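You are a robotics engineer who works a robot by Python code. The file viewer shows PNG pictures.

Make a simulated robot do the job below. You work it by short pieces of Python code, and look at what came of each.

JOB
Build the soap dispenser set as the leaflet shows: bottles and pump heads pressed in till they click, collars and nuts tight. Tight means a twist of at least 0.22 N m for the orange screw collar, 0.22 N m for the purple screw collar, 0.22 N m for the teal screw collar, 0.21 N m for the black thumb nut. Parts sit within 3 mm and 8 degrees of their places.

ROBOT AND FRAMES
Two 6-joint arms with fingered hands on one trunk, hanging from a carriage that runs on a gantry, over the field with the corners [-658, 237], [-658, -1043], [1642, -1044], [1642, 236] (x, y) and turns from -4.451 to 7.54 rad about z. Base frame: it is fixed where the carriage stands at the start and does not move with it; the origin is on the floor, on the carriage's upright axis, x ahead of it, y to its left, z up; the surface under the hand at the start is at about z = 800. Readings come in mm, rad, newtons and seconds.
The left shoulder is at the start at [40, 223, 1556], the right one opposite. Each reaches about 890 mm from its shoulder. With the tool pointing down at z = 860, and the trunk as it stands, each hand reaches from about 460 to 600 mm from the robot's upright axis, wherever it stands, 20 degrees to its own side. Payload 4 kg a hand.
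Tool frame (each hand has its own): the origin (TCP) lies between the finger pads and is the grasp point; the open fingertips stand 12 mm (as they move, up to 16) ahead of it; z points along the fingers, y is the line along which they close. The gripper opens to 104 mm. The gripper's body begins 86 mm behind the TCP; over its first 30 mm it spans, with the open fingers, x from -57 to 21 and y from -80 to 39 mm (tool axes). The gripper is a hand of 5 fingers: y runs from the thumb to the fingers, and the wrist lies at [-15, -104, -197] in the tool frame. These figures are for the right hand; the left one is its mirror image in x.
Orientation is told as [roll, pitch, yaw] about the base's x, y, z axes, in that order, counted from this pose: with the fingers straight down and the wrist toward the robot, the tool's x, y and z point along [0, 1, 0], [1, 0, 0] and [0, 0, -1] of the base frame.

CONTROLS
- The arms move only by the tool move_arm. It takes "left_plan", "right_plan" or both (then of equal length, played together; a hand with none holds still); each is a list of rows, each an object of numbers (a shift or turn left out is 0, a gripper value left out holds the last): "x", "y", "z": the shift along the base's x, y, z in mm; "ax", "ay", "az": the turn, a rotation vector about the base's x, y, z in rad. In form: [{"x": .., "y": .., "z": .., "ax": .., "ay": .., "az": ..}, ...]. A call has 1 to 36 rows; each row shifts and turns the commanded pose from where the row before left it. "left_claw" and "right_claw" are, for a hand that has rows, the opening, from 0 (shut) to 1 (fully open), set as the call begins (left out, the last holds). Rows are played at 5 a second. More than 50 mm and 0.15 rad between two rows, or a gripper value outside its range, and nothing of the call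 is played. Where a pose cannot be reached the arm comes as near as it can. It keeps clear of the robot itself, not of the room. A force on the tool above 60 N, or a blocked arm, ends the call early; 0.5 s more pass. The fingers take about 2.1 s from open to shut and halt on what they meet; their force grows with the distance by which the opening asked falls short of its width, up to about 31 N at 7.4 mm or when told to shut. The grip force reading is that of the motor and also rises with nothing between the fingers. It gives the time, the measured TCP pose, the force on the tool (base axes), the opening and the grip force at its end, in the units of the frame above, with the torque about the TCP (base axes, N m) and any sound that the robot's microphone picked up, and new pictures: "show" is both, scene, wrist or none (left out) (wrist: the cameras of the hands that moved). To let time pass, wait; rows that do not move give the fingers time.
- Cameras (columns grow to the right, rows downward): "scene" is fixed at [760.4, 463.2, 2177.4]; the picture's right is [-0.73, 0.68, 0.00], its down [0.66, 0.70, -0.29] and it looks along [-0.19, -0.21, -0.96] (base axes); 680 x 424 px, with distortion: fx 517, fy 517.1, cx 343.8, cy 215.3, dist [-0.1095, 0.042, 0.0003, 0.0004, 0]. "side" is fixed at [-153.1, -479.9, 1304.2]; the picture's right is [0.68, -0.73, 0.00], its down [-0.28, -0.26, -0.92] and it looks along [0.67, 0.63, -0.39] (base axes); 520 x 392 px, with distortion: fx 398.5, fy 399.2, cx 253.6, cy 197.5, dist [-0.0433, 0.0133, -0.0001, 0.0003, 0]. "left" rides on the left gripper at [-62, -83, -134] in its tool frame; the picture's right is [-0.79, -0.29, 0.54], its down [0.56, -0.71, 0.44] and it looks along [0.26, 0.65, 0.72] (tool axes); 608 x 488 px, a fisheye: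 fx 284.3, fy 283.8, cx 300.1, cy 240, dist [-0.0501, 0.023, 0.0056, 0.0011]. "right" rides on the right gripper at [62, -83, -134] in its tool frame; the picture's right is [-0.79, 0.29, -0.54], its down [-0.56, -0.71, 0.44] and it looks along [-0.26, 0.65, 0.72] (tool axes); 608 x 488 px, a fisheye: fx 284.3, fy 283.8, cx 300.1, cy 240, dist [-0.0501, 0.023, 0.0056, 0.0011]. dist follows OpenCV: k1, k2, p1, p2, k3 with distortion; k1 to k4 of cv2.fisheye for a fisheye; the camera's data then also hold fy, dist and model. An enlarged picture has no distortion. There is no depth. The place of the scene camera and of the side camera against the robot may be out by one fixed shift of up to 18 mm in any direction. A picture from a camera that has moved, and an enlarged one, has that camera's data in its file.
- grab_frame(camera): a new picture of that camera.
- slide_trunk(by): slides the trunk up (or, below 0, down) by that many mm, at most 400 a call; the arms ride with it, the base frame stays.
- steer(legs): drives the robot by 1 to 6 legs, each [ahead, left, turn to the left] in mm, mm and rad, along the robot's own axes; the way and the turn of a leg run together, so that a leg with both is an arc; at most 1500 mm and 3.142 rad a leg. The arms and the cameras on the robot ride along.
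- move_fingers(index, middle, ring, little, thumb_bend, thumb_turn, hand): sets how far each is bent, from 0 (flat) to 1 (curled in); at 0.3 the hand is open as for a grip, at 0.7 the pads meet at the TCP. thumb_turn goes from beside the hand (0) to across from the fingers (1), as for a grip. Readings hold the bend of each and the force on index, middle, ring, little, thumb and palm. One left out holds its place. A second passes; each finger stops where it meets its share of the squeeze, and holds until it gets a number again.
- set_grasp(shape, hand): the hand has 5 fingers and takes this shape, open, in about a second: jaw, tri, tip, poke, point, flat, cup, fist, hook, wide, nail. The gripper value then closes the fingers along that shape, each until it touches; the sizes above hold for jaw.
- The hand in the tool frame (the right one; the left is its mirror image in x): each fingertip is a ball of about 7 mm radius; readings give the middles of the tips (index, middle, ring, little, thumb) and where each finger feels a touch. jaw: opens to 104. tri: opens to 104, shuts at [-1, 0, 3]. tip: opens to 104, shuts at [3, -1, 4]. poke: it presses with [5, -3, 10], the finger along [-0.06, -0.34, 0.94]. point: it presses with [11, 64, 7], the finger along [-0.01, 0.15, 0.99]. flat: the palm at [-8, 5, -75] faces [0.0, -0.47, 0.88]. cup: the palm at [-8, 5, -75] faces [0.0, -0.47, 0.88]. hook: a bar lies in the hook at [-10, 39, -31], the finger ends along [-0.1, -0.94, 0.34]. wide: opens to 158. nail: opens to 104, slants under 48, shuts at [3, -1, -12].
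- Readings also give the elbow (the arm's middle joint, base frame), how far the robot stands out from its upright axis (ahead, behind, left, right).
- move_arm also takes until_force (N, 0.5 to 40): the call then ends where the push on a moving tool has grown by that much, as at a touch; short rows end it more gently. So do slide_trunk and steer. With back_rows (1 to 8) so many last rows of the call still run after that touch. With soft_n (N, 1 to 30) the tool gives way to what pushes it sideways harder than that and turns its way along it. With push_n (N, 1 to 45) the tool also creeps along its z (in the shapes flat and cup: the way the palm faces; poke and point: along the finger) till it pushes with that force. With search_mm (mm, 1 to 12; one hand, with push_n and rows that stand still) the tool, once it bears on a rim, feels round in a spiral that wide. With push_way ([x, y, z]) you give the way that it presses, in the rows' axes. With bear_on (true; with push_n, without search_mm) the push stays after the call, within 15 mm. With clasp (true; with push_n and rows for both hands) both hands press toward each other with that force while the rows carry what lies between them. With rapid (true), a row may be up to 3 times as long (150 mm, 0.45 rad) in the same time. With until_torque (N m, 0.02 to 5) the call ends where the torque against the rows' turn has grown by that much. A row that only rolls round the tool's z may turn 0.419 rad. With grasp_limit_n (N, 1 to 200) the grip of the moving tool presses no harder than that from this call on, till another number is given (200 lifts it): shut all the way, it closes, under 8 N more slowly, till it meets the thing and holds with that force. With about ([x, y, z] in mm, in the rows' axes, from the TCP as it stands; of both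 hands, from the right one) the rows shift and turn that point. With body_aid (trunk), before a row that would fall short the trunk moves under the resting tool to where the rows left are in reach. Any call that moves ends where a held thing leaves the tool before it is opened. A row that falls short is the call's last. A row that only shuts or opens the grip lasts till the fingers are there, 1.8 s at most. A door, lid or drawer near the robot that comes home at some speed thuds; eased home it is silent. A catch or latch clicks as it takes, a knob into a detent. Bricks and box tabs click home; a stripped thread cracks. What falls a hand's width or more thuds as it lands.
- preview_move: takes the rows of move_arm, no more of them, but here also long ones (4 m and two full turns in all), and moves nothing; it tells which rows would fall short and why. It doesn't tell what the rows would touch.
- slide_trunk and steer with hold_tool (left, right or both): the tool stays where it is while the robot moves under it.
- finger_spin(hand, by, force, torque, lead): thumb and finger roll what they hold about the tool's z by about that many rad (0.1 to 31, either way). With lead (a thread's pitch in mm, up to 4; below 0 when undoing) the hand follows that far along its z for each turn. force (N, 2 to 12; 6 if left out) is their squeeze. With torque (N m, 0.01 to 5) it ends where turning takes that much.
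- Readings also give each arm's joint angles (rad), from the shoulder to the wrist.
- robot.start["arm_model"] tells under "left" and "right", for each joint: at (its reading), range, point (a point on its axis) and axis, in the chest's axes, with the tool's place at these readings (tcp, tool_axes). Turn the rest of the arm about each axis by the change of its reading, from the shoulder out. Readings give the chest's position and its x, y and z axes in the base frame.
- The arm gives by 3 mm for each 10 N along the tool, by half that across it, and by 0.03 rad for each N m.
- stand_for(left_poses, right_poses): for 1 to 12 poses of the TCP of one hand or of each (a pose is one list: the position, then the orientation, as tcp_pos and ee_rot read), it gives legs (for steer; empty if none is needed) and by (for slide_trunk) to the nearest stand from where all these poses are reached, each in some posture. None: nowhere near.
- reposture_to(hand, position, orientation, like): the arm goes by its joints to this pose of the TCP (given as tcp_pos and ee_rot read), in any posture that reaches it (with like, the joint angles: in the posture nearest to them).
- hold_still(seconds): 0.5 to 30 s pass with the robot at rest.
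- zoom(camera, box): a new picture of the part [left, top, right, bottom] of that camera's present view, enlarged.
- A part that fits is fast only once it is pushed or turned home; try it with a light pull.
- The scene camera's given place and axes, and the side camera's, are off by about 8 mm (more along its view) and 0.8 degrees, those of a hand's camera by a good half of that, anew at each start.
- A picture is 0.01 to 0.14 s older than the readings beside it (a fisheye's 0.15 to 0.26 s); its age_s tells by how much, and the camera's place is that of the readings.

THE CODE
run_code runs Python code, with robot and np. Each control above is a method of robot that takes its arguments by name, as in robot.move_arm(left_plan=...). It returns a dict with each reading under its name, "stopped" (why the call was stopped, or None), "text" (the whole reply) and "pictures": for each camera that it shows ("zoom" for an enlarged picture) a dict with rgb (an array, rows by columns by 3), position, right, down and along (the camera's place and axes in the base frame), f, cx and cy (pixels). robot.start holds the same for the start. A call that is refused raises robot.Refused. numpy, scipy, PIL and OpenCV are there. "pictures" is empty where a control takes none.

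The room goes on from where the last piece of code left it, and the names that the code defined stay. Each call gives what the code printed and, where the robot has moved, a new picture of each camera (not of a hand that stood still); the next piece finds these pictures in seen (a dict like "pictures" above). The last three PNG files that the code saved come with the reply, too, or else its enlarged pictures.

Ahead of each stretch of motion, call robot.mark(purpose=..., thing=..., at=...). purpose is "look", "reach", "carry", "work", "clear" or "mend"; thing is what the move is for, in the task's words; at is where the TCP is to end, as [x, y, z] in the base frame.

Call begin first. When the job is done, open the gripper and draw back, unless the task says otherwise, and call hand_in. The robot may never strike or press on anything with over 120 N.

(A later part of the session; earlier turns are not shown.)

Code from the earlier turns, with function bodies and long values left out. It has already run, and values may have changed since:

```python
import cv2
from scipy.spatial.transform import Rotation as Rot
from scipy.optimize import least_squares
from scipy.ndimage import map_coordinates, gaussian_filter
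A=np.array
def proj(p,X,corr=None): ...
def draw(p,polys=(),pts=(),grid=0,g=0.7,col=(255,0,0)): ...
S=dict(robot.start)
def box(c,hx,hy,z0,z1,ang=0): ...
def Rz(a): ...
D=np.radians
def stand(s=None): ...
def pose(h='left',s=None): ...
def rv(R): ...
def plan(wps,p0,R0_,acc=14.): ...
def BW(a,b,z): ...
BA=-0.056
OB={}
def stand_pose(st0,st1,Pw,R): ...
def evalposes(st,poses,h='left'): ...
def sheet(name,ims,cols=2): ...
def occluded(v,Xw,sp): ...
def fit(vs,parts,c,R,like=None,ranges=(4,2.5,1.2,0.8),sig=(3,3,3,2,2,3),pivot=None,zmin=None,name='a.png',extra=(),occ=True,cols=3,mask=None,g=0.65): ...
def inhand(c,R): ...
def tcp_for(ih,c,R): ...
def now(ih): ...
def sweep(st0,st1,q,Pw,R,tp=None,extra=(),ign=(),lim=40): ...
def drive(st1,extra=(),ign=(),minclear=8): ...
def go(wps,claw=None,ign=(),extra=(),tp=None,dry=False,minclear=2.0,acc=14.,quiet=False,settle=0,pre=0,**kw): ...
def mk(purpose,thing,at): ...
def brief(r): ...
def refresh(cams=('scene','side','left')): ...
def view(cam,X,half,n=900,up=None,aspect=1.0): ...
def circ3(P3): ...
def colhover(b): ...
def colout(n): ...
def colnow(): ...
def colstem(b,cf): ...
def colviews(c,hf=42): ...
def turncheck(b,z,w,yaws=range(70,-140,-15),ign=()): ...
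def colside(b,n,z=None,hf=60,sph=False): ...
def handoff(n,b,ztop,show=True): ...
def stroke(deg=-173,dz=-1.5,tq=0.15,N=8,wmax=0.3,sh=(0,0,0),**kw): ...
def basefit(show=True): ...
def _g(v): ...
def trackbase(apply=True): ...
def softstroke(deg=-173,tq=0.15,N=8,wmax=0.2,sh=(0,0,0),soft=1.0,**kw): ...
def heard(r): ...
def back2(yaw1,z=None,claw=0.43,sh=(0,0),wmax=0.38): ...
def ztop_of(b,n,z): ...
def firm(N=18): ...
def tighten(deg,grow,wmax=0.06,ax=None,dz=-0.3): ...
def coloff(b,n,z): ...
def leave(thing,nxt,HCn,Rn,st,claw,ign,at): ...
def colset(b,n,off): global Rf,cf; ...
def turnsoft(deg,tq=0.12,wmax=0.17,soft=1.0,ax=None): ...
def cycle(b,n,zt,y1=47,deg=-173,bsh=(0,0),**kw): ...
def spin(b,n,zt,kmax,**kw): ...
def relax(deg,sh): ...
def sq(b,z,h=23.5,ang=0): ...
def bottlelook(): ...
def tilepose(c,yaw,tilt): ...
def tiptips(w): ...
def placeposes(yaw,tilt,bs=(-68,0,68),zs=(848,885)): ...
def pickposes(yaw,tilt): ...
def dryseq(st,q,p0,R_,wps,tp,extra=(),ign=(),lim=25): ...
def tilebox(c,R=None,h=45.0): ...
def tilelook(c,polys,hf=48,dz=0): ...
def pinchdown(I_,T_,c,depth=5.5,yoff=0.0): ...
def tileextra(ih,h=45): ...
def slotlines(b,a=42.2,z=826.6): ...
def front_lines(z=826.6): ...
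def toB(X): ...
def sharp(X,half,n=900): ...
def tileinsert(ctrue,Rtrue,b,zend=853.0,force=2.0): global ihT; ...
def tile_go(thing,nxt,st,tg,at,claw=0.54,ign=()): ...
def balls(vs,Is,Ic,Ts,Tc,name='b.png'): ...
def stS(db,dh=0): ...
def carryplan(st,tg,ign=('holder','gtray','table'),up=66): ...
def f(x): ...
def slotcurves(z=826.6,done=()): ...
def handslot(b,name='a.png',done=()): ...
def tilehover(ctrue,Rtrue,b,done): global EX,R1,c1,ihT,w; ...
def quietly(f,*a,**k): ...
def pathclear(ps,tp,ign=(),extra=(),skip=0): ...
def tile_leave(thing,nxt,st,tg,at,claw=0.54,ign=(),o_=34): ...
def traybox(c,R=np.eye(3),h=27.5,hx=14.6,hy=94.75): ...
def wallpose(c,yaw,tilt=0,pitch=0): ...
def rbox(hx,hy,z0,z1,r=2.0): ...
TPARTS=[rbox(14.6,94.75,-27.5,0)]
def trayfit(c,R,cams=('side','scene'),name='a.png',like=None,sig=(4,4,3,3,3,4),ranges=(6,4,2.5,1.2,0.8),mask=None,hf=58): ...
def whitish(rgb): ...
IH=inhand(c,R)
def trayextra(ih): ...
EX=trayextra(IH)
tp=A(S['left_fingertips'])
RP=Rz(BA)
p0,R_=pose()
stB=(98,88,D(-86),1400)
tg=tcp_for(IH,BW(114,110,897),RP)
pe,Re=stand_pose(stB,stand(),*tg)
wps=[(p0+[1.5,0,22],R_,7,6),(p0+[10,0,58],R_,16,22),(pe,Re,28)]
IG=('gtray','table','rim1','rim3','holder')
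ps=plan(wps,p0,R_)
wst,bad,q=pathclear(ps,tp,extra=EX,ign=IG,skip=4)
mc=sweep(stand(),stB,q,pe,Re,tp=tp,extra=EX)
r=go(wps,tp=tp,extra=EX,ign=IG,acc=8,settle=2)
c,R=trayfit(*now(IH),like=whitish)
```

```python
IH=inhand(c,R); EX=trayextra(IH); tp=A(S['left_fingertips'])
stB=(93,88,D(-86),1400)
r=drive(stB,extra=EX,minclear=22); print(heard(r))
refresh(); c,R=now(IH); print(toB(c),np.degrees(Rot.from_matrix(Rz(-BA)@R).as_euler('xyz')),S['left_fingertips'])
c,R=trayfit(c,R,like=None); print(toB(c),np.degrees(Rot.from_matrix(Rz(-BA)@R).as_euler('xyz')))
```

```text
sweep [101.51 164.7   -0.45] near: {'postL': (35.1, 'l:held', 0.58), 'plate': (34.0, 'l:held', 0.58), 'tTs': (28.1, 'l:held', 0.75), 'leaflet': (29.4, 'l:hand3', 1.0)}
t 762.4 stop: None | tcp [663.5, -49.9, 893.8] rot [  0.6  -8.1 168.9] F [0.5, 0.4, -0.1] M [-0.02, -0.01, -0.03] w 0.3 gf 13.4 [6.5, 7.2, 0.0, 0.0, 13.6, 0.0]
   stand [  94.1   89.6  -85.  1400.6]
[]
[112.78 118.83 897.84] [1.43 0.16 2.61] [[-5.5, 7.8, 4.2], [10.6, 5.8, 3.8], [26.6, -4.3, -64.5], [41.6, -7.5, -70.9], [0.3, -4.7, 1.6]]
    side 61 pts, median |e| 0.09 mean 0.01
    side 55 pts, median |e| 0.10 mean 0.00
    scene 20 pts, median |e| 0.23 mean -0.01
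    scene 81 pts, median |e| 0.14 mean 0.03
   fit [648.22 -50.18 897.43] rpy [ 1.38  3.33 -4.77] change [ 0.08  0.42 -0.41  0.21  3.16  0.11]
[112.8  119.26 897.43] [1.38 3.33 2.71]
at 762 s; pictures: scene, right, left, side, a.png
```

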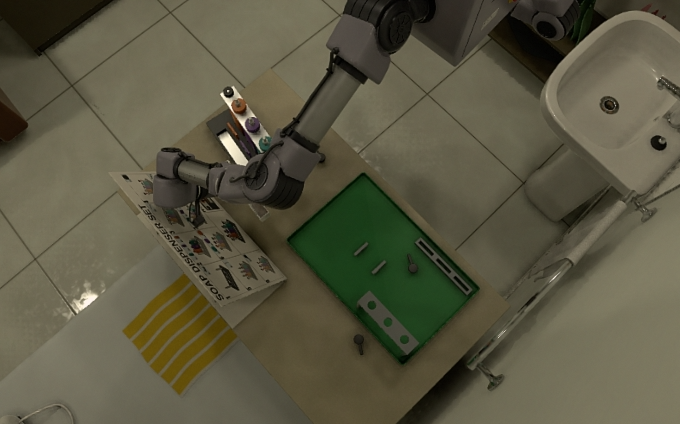

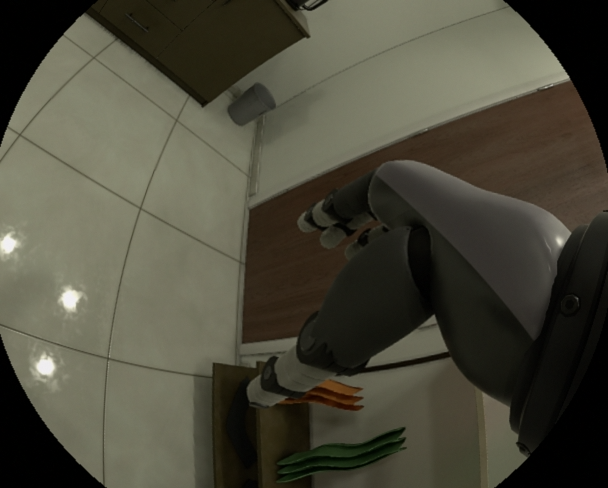

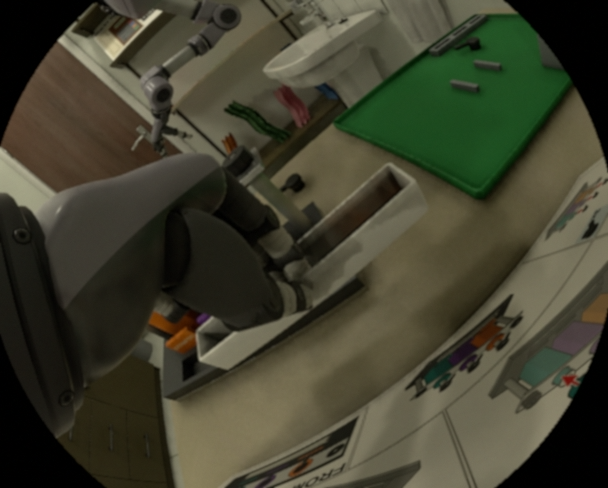

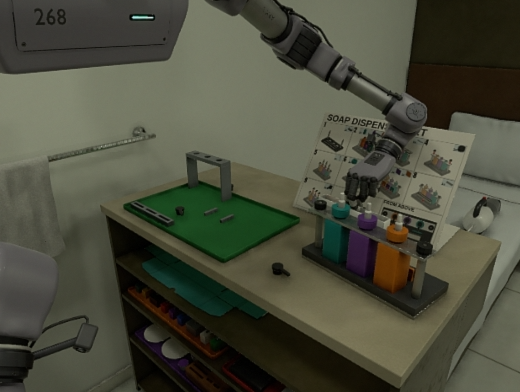

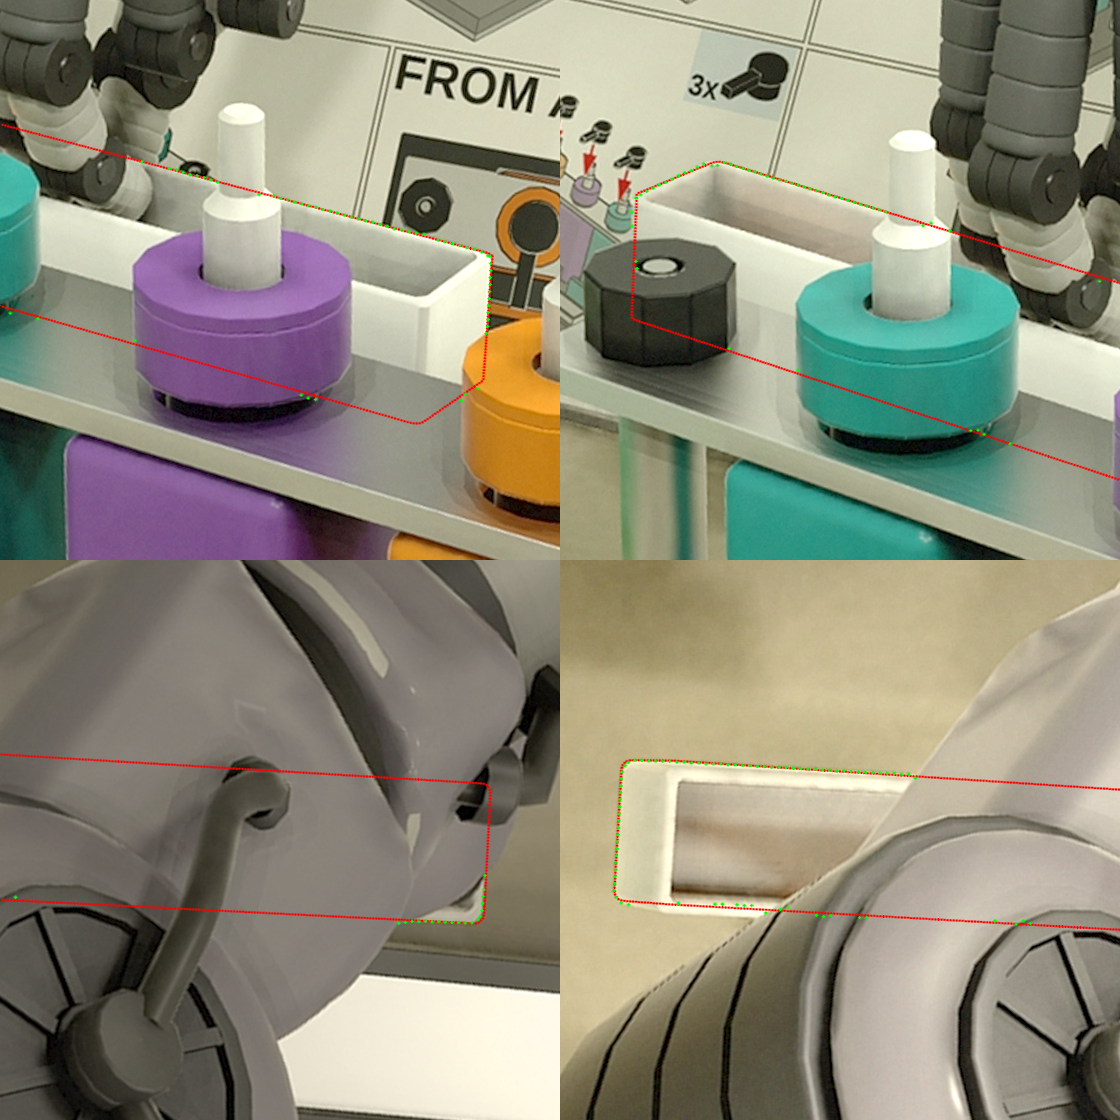

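```python
Rtr=Rz(BA)@Rot.from_euler('xyz',[1.4,0.4,2.7],degrees=True).as_matrix()
IH=inhand(BW(112.6,119.2,897.5),Rtr); EX=trayextra(IH)
wps=[(*tcp_for(IH,BW(82,10,884),RP),22,30),(*tcp_for(IH,BW(70.5,0,872),RP),8,6),(*tcp_for(IH,BW(70.3,0,859),RP),4)]
r=go(wps,tp=tp,extra=EX,acc=5,settle=3,minclear=1); brief(r); print(S['left_fingertips'])
refresh(); c,R=now(IH); print(toB(c),np.degrees(Rot.from_matrix(Rz(-BA)@R).as_euler('xyz')))
def pocketlines(z=826.6): return [box(BW(70.3,0,0),15.7,95.8,z,z,BA)[0],box(BW(29.7,0,0),62.4,145,z,z,BA)[0]]
ims=[]
for cam in ('scene','left'):
    for b in (-80,80):
        v=view(cam,BW(70.3,b,840),42,640); ims.append(draw(v,traybox(c,R)+pocketlines(),g=0.6))
sheet('a.png',ims,2)
```

```text
left 14 rows; unreachable [] margins [0.78 1.18 1.17 0.96 0.22 0.73] min|q6| 1.57 max dq 0.07 near: {'tTs': (10.4, 'held', 13), 'tOs': (10.3, 'held', 13), 'tPs': (10.4, 'held', 13), 'base': (4.5, 'held', 13), 'purple': (19.8, 'hand17', 13)}
t 765.9 stop: None | tcp [606.4, -163.1, 856.2] rot [  1.9  -7.8 166.3] F [-0.2, -0.4, -1.2] M [-0.01, -0.03, 0.0] w 0.2 gf 13.7 [6.3, 7.6, 0.0, 0.0, 13.8, 0.1]
   >> left joints allow a turn about the tool's z of: [0.349, -1.396]
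   off target [0.36 0.29 0.83] [0.04 0.21 0.3 ]
t 765.9 yaw 166.3 z 856.2 toolF [ 0.39 -0.06  1.22] Mz 0.0 w 0.2 [6.3, 7.6, 0.0, 0.0, 13.8, 0.1] |  []
[[-5.5, 7.8, 4.2], [9.3, 5.8, 2.1], [26.6, -4.3, -64.5], [41.6, -7.5, -70.9], [0.3, -4.7, 1.6]]
[ 70.64   0.26 859.89] [0.01 0.21 0.3 ]
at 766 s; pictures: scene, left, side, a.png
```

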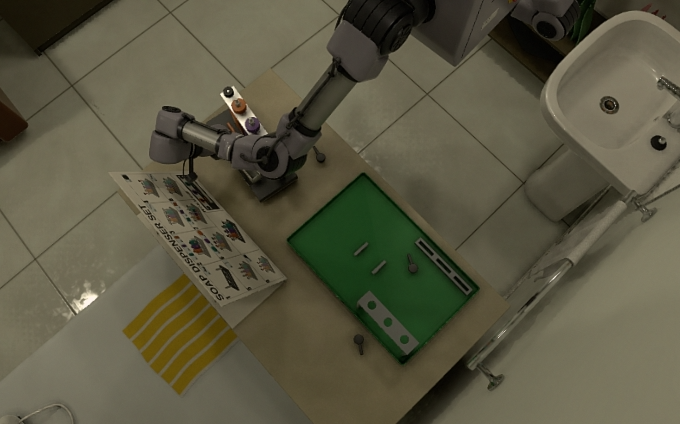

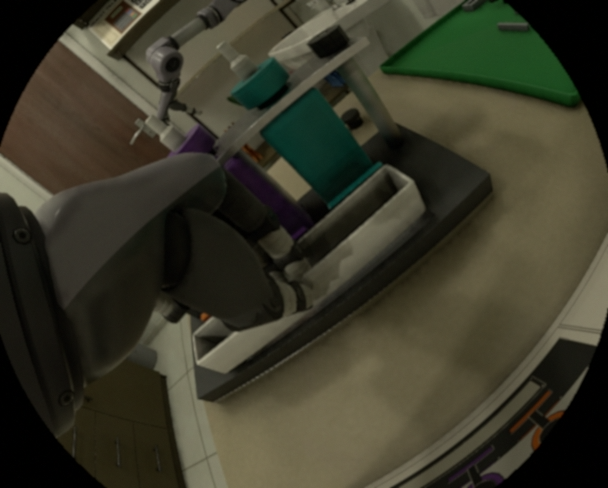

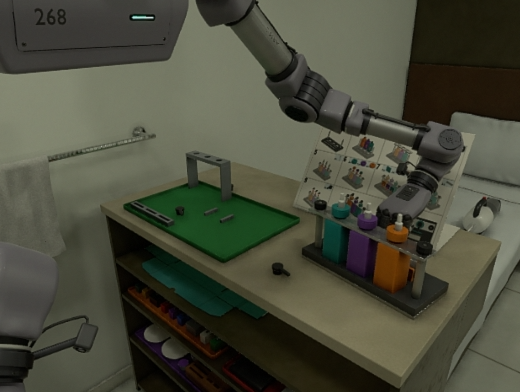

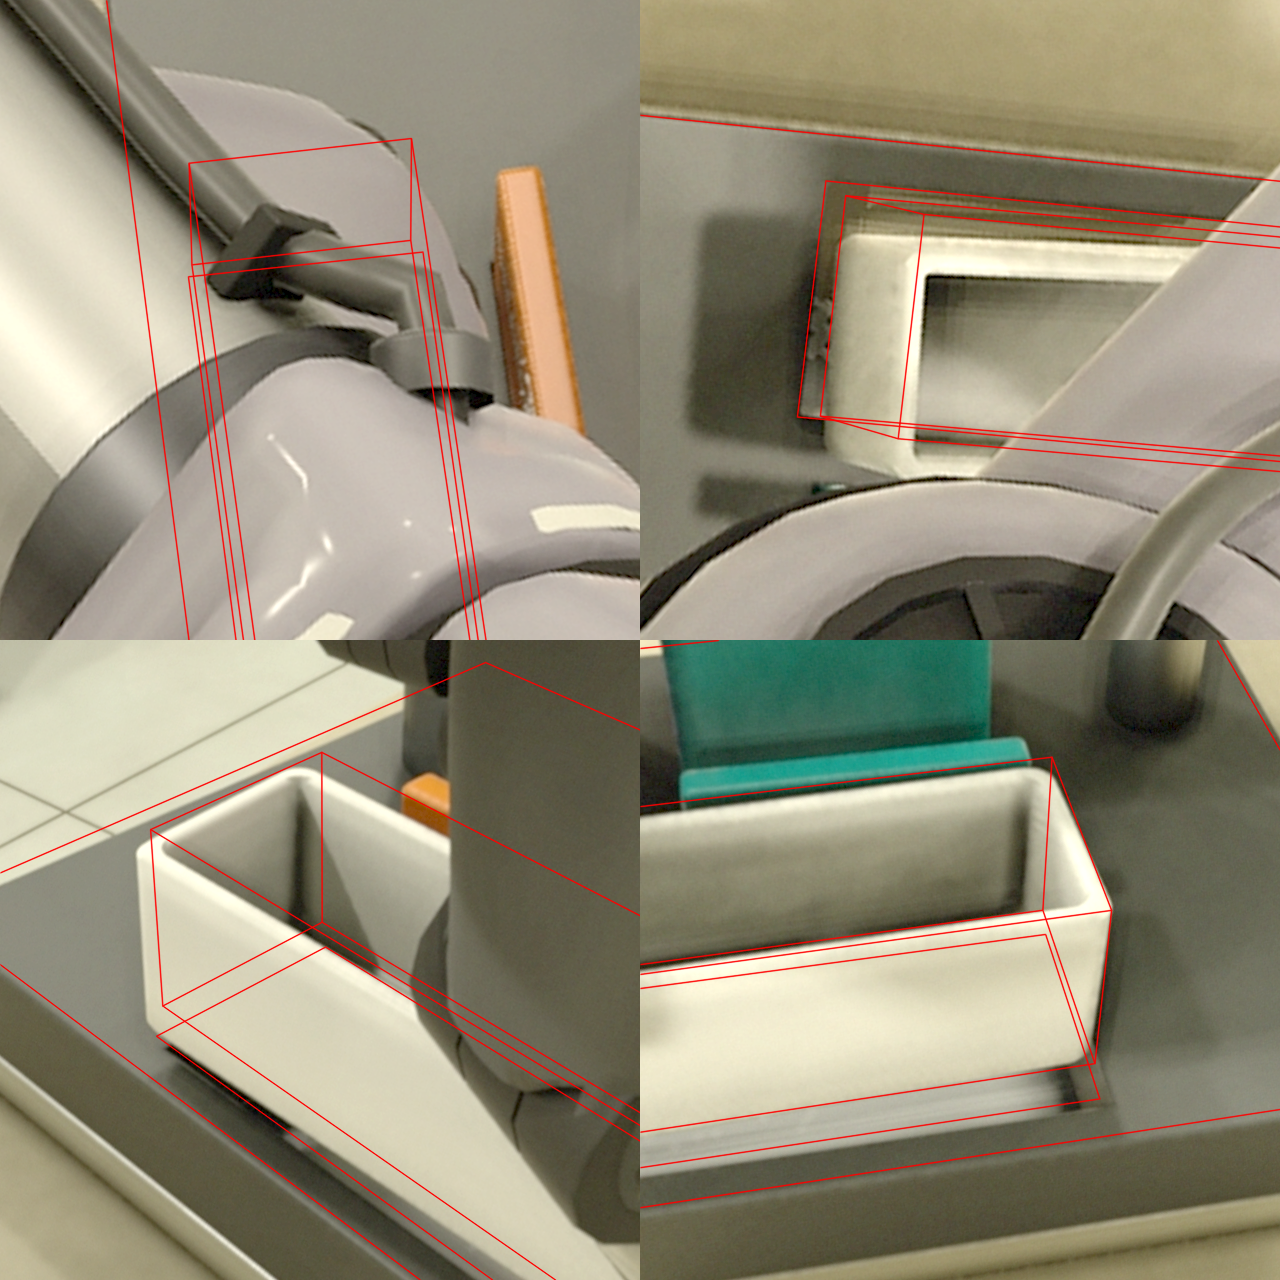

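```python
def traytrue(c,R,name='a.png',hand_ranges=(5,3,1.5,0.8)):
    vb=view('left',BW(70,0,826),170,1200)
    cur=[[BW(30,145,826.6),BW(92.1,145,826.6),BW(92.1,-145,826.6),BW(60,-145,826.6)],[BW(60,145,801.2),BW(92.1,145,801.2)],[BW(21.7,20,925.7),BW(21.7,140,925.7),BW(0,140,925.7)],
         [BW(45,44.5,853.8),BW(45,91.5,853.8)][::1]]
    vis=[(c+R@A([x,y,z]),9.) for x in (-7,7) for y in np.linspace(-87,87,21) for z in (-7,-20)]
    dp=edgefit2(vb,cur[:1]+cur[2:3],sig=(3,3,1.5,.25,.25,.25),name='b.png',vis=vis,ranges=(3,2,1.2,0.8))
    vs=[]
    for b in (-70,65):
        v=view('left',c+R@A([0,b,-12]),46,560); v['dpose']=dp; vs.append(v)
    vs.append(view('scene',c+R@A([0,85,-12]),30,560))
    def mask(v,Xm,Xw):
        if v['cam']=='scene': return (Xm[:,1]>68)&((Xm[:,0]>0)|(Xm[:,1]>90))
        return np.ones(len(Xm),bool)
    c,R=fit(vs,TPARTS,c,R,like=whitish,sig=(3,3,3,2,2,3),ranges=hand_ranges,name=name,cols=3,mask=mask)
    print('   top centre',toB(c),np.degrees(Rot.from_matrix(Rz(-BA)@R).as_euler('xyz')),'bottom ends',toB(c+R@A([0,94.75,-27.5])),toB(c+R@A([0,-94.75,-27.5])))
    return c,R
ct,Rt_=traytrue(BW(69.5,-1.3,859.5),Rz(BA+D(2.4)))
```

```text
camera shift [-1.02  0.06  0.59 -0.2  -0.01  0.23] 113 pts, median |e| 0.16
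    left 27 pts, median |e| 0.00 mean -0.00
    left 109 pts, median |e| 0.07 mean -0.02
    scene 41 pts, median |e| 0.06 mean -0.06
   fit [ 590.48 -161.99  858.93] rpy [-1.78 -0.68 -4.07] change [ 0.9   2.08 -0.57 -1.83 -0.53  1.01]
   top centre [ 70.12   0.88 858.93] [-1.78 -0.68  3.42] bottom ends [ 64.88  94.59 828.5 ] [ 76.1  -94.49 834.39]
at 766 s; pictures: b.png, a.png
```

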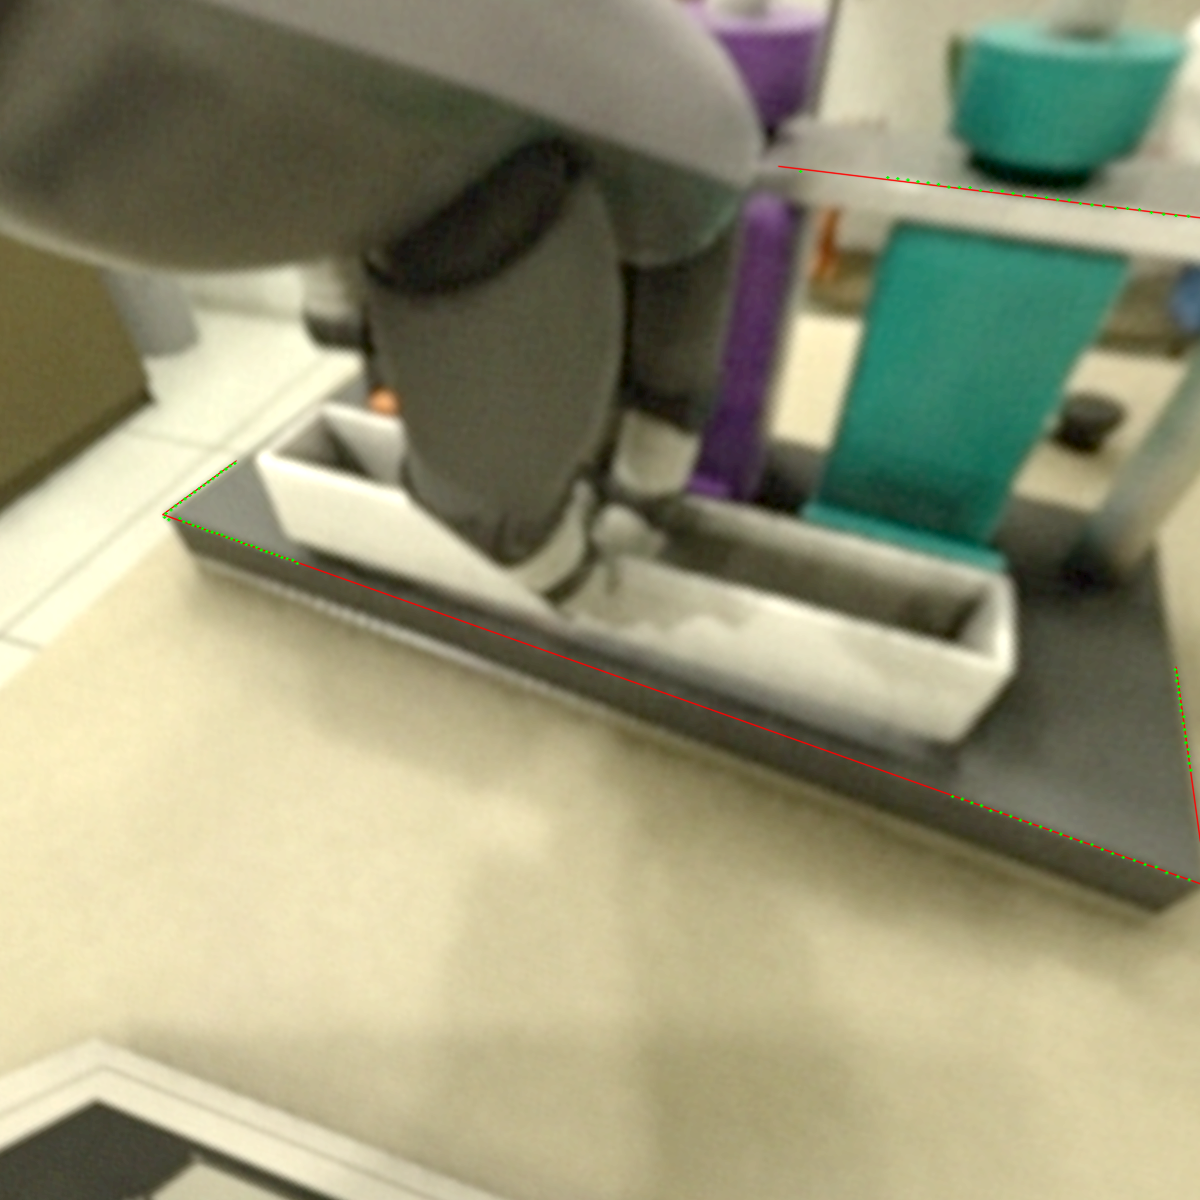

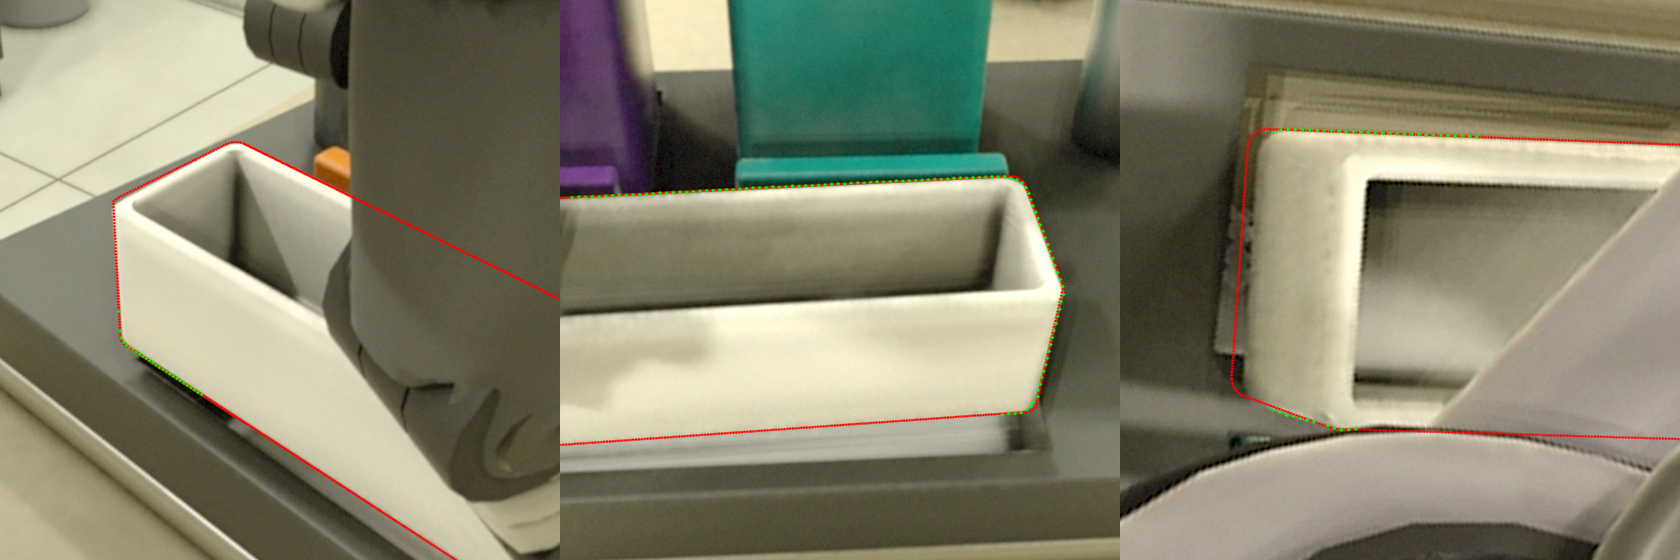

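```python
def edgefit_multi(vs,curves,vis,ranges=(3,2,1.2,0.8),sig=(3,3,1.5,.25,.25,.25),x0=None):
    Xs=[];Ts=[]
    for cu in curves:
        cu=A(cu,float)
        for a,b in zip(cu[:-1],cu[1:]):
            n=max(1,int(np.linalg.norm(b-a)/1.5))
            for t in (np.arange(n)+0.5)/n: Xs.append(a+t*(b-a)); Ts.append((b-a)/np.linalg.norm(b-a))
    Xs=A(Xs);Ts=A(Ts); x=np.zeros(6) if x0 is None else x0.copy(); ws=[dict(v) for v in vs]
    if vis: k=~occluded(vs[0],Xs,vis); Xs,Ts=Xs[k],Ts[k]
    Ls=[cv2.GaussianBlur((v['rgb'].astype(np.float32)/np.percentile(v['rgb'],99))**0.5,(0,0),1.2) for v in vs]
    def setx(x):
        for w in ws: w['dpose']=np.r_[x[:3],D(x[3:])]
    for rg in ranges:
        setx(x); data=[]
        for w,L in zip(ws,Ls):
            Hh,Ww=L.shape[:2]; uv=proj(w,Xs); tg=proj(w,Xs+Ts*0.2)-uv; tg/=np.linalg.norm(tg,axis=1)[:,None]; nr=np.c_[tg[:,1],-tg[:,0]]
            k=(uv[:,0]>10)&(uv[:,1]>10)&(uv[:,0]<Ww-10)&(uv[:,1]<Hh-10); n=int(rg/w['mmpp'])+3; s=np.arange(-n,n+0.01,0.5)
            if not k.any(): continue
            pts=uv[k][:,None]+nr[k][:,None]*s[None,:,None]
            pr=np.stack([map_coordinates(L[...,ch],[pts[...,1],pts[...,0]],order=1,mode='nearest') for ch in range(3)],-1)
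            sc=np.linalg.norm(pr[:,:-6]-pr[:,6:],axis=2); s2=s[3:-3]; j=np.argmax(sc*(1-0.4*(s2/n)**2),axis=1); ok=(sc[np.arange(len(j)),j]>0.03)&(j>0)&(j<len(s2)-1)
            data.append((w,Xs[k][ok],nr[k][ok],(uv[k]+nr[k]*s2[j][:,None])[ok]))
        def f(x):
            setx(x); e=np.concatenate([np.sum((proj(w,X)-u)*nr,1)*w['mmpp']/0.25 for w,X,nr,u in data if len(X)]); s_=max(1,rg/1.2)
            return np.r_[np.sign(e)*s_*np.sqrt(np.log1p((e/s_)**2)),x/A(sig)*3]
        x=least_squares(f,x).x
    setx(x); ims=[]
    for w,X,nr,u in data:
        im=draw(w,curves,g=0.55)
        for p_ in u: cv2.circle(im,(int(p_[0]*16),int(p_[1]*16)),20,(0,255,0),-1,cv2.LINE_AA,4)
        ims.append(im)
    print('   camera shift',x); return ws[0]['dpose'],ims
def handbase():
    z=826.6
    cur=[[BW(40,145,z),BW(92.1,145,z),BW(92.1,-145,z),BW(66,-145,z)],[BW(78,95.8,z),BW(86,95.8,z),BW(86,40,z)],[BW(21.7,30,925.7),BW(21.7,140,925.7),BW(0,140,925.7)]]
    vs=[view('left',X,hf,600) for X,hf in ((BW(85,-110,z),45),(BW(88,20,z),42),(BW(80,112,z),45),(BW(15,110,925),35))]
    dp,ims=edgefit_multi(vs,cur,[],x0=A([-1,0,0.5,-0.2,0,0.2])); sheet('b.png',ims,2); return dp
dp=handbase()
def traytrue(c,R,dp,name='a.png',hand_ranges=(3,2,1.2,0.8)):
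    vs=[]
    for b in (-70,65):
        v=view('left',c+R@A([0,b,-12]),46,560); v['dpose']=dp; v['b']=b; vs.append(v)
    vs.append(view('scene',c+R@A([0,85,-12]),30,560))
    def mask(v,Xm,Xw):
        if v['cam']=='scene': return (Xm[:,1]>68)&((Xm[:,0]>0)|(Xm[:,1]>90))
        return (Xm[:,1]<-66)|((Xm[:,0]>0)&(Xm[:,1]<-35)) if v['b']<0 else Xm[:,1]>30
    c,R=fit(vs,TPARTS,c,R,like=None,sig=(3,3,3,2,2,3),ranges=hand_ranges,name=name,cols=3,mask=mask,occ=False)
    print('   top centre',toB(c),np.degrees(Rot.from_matrix(Rz(-BA)@R).as_euler('xyz')),'bottom ends',toB(c+R@A([0,94.75,-27.5])),toB(c+R@A([0,-94.75,-27.5])))
    return c,R
ct,Rt_=traytrue(ct+Rz(BA)@A([0,-1.,0]),Rt_,dp)
```

```text
camera shift [-0.92 -2.1   1.02  0.14  0.04  0.05]
    left 138 pts, median |e| 0.08 mean 0.00
    left 153 pts, median |e| 0.09 mean 0.08
    scene 87 pts, median |e| 0.06 mean -0.06
   fit [ 590.1  -163.17  858.99] rpy [-1.44 -0.44 -4.25] change [-0.25 -0.18  0.06  0.36  0.21 -0.17]
   top centre [ 69.9   -0.33 858.99] [-1.44 -0.44  3.24] bottom ends [ 64.81  93.56 829.12] [ 75.48 -95.58 833.88]
at 766 s; pictures: b.png, a.png
```

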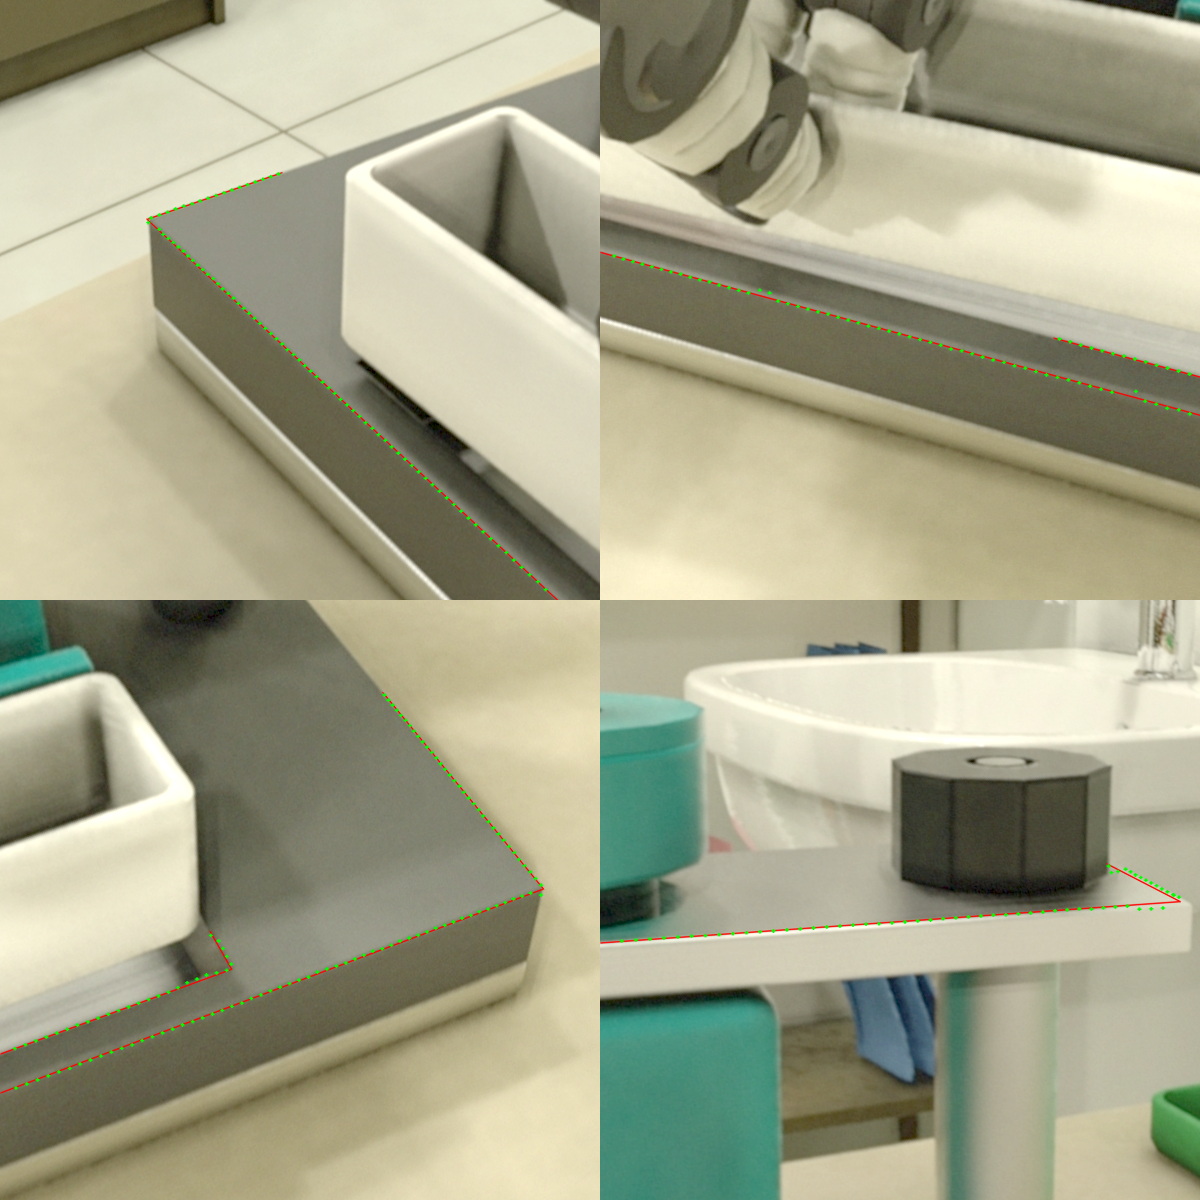

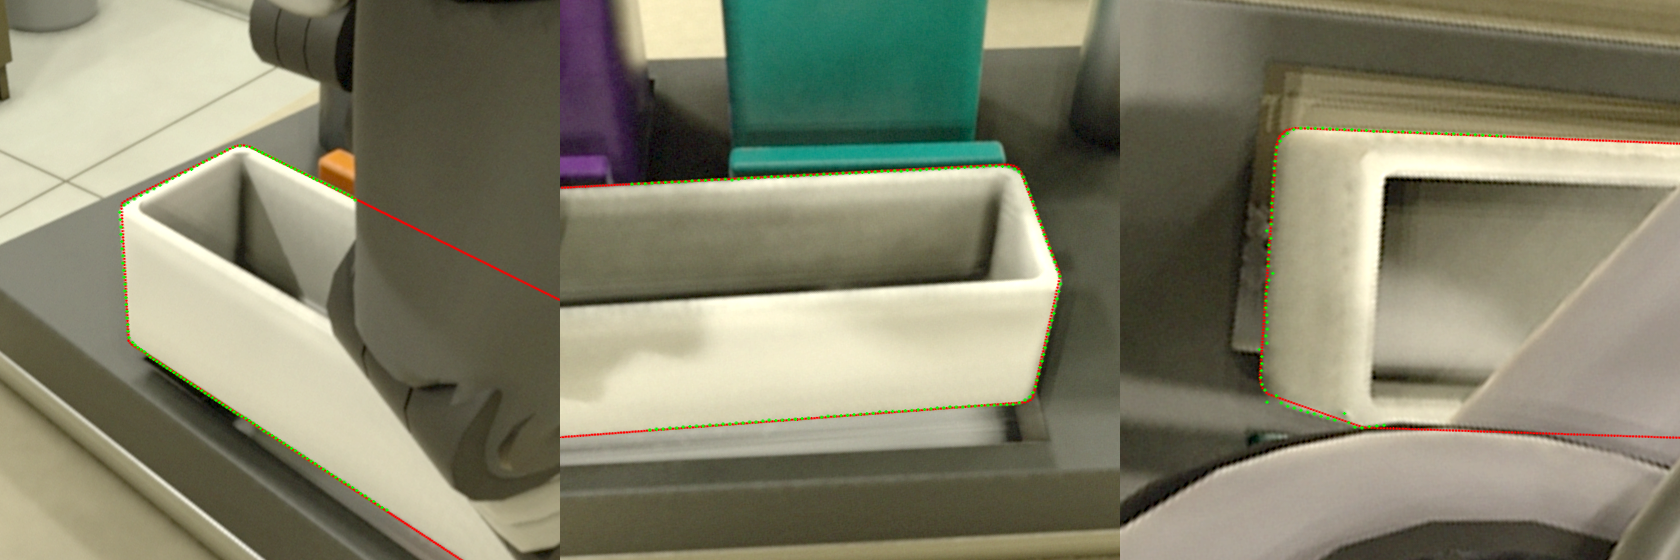

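```python
IH=inhand(ct,Rt_)
r=go([(*tcp_for(IH,BW(70.3,0,856.3),RP),3)],acc=3,settle=2,minclear=-20); brief(r); print(S['left_fingertips'])
refresh(); dp=handbase(); ct,Rt_=traytrue(BW(70.3,0,856.3),RP,dp,hand_ranges=(4,2.5,1.2,0.8))
```

```text
left 7 rows; unreachable [] margins [1.21 1.14 1.11 1.41 0.15 0.79] min|q6| 1.80 max dq 0.01 near: {'base': (16.4, 'hand27', 6), 'purple': (19.0, 'hand17', 0), 'tPs': (18.1, 'hand16', 6)}
t 768.6 stop: None | tcp [605.8, -164.3, 853.0] rot [  0.9  -8.1 163.1] F [-0.3, 0.1, 0.0] M [0.01, -0.04, -0.01] w 0.2 gf 14.2 [6.0, 7.9, 0.0, 0.0, 13.9, 0.1]
   >> left joints allow a turn about the tool's z of: [0.175, -1.571]
   off target [-1.01 -0.63 -0.42] [-0.42 -0.27 -0.18]
t 768.6 yaw 163.1 z 853.0 toolF [-0.01  0.31  0.04] Mz -0.01 w 0.2 [6.0, 7.9, 0.0, 0.0, 13.9, 0.1] |  []
[[-5.5, 7.8, 4.2], [9.3, 5.8, 2.1], [26.6, -4.3, -64.5], [41.6, -7.5, -70.9], [0.3, -4.7, 1.6]]
   camera shift [ 0.32 -2.37  1.22  0.14  0.03  0.02]
    left 137 pts, median |e| 0.09 mean 0.04
    left 153 pts, median |e| 0.07 mean 0.04
    scene 88 pts, median |e| 0.08 mean -0.02
   fit [ 590.3  -163.28  855.66] rpy [-0.84 -0.43 -7.33] change [-0.24 -0.39 -0.64 -0.89 -0.32  0.15]
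   top centre [ 70.11  -0.42 855.66] [-0.84 -0.43  0.15] bottom ends [ 70.08  93.92 826.78] [ 70.56 -95.56 829.55]
at 769 s; pictures: scene, left, side, b.png, a.png
```

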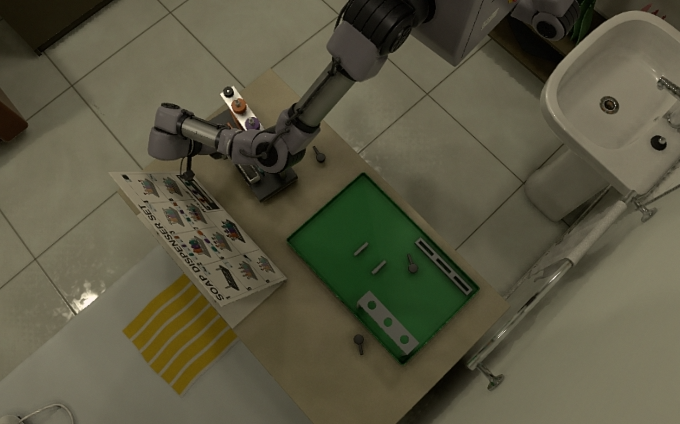

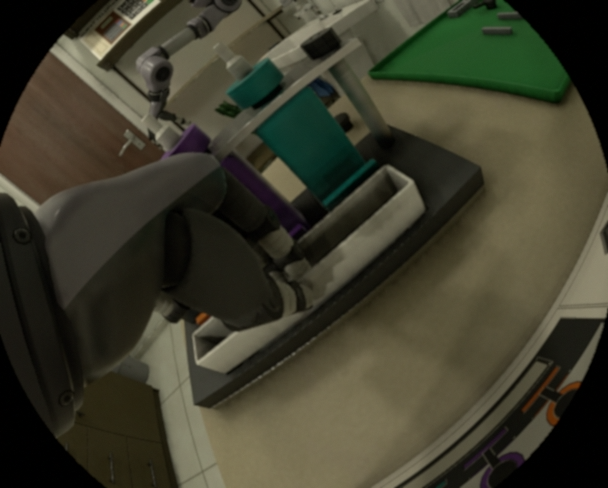

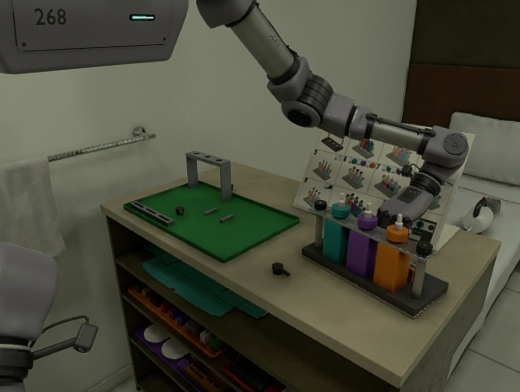

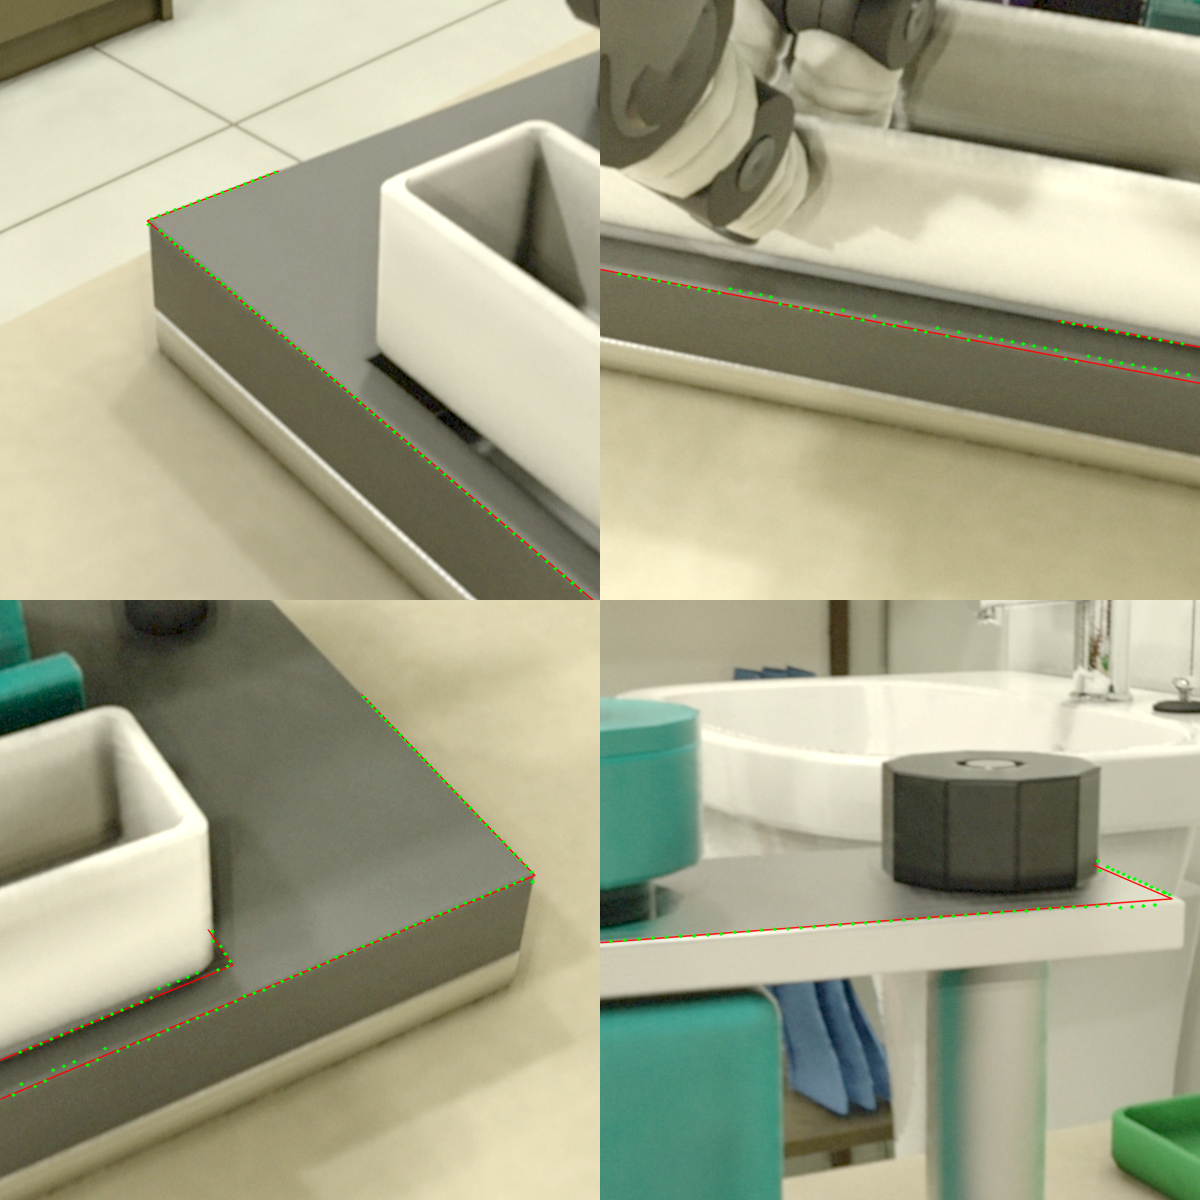

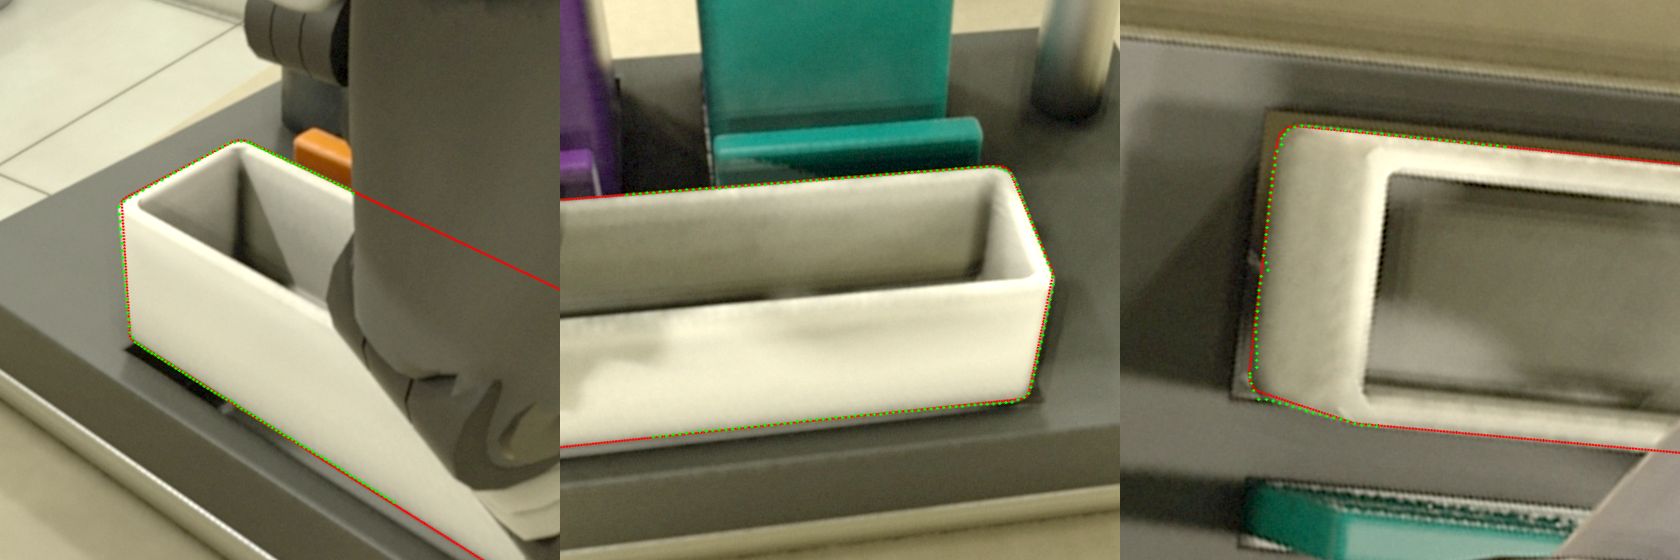

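```python
IH=inhand(ct,Rt_); Rq=Rz(BA)@Rot.from_euler('xyz',[-0.5,-0.2,0],degrees=True).as_matrix()
r=go([(*tcp_for(IH,BW(70.3,0.2,854.5),Rq),1.5,0.6),(*tcp_for(IH,BW(70.3,0.1,849),RP),2,1),(*tcp_for(IH,BW(70.3,0,836.3),RP),2.6)],acc=2,minclear=-20,until_force=1.8); brief(r); print(S['left_fingertips'],toB(now(IH)[0]))
refresh(); dp=handbase(); c=BW(70.3,0,now(IH)[0][2])
ims=[]
for b in (-70,0,65):
    v=view('left',c+RP@A([0,b,-8]),46,560); v['dpose']=dp; ims.append(draw(v,traybox(c,RP,h=c[2]-826.6),g=0.6))
v=view('scene',c+RP@A([0,85,-8]),30,560); ims.append(draw(v,traybox(c,RP,h=c[2]-826.6),g=0.6))
sheet('a.png',ims,2)
```

```text
left 10 rows; unreachable [] margins [1.26 1.09 1.   1.48 0.14 0.72] min|q6| 1.86 max dq 0.01 near: {'base': (-3.4, 'hand27', 9), 'purple': (18.5, 'hand17', 0), 'tPs': (9.8, 'hand16', 9), 'table': (22.1, 'hand27', 9)}
t 771.0 stop: stopped in row 10 (left hand): the force on the tool changed by as much as was asked; the commanded pose now lies on the row's line, as far along as the tool got | tcp [606.5, -162.8, 838.6] rot [ -0.1  -8.7 163.1] F [1.0, -0.6, 1.0] M [-0.02, -0.05, -0.03] w 0.2 gf 13.6 [5.8, 8.5, 0.0, 0.0, 15.6, 0.1]
   >> left joints allow a turn about the tool's z of: [0.349, -4.363] / stopped in row 10 (left hand): the force on the tool changed by as much as was asked; the commanded pose now lies on the row's line, as far along as the tool got
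   off target [0.47 1.11 5.06] [ 0.2  -0.06  0.01]
t 771.0 yaw 163.1 z 838.6 toolF [ 0.28 -0.97 -1.16] Mz -0.03 w 0.2 [5.8, 8.5, 0.0, 0.0, 15.6, 0.1] | stopped in row 10 (left hand): the force on the tool changed by as muc []
[[-6.3, 8.8, 3.6], [9.3, 5.8, 2.1], [26.6, -4.3, -64.5], [41.6, -7.5, -70.9], [0.3, -4.7, 1.6]] [ 70.62   1.15 841.35]
   camera shift [-0.48 -2.22  1.47  0.13  0.08  0.08]
at 771 s; pictures: scene, left, side, b.png, a.png
```

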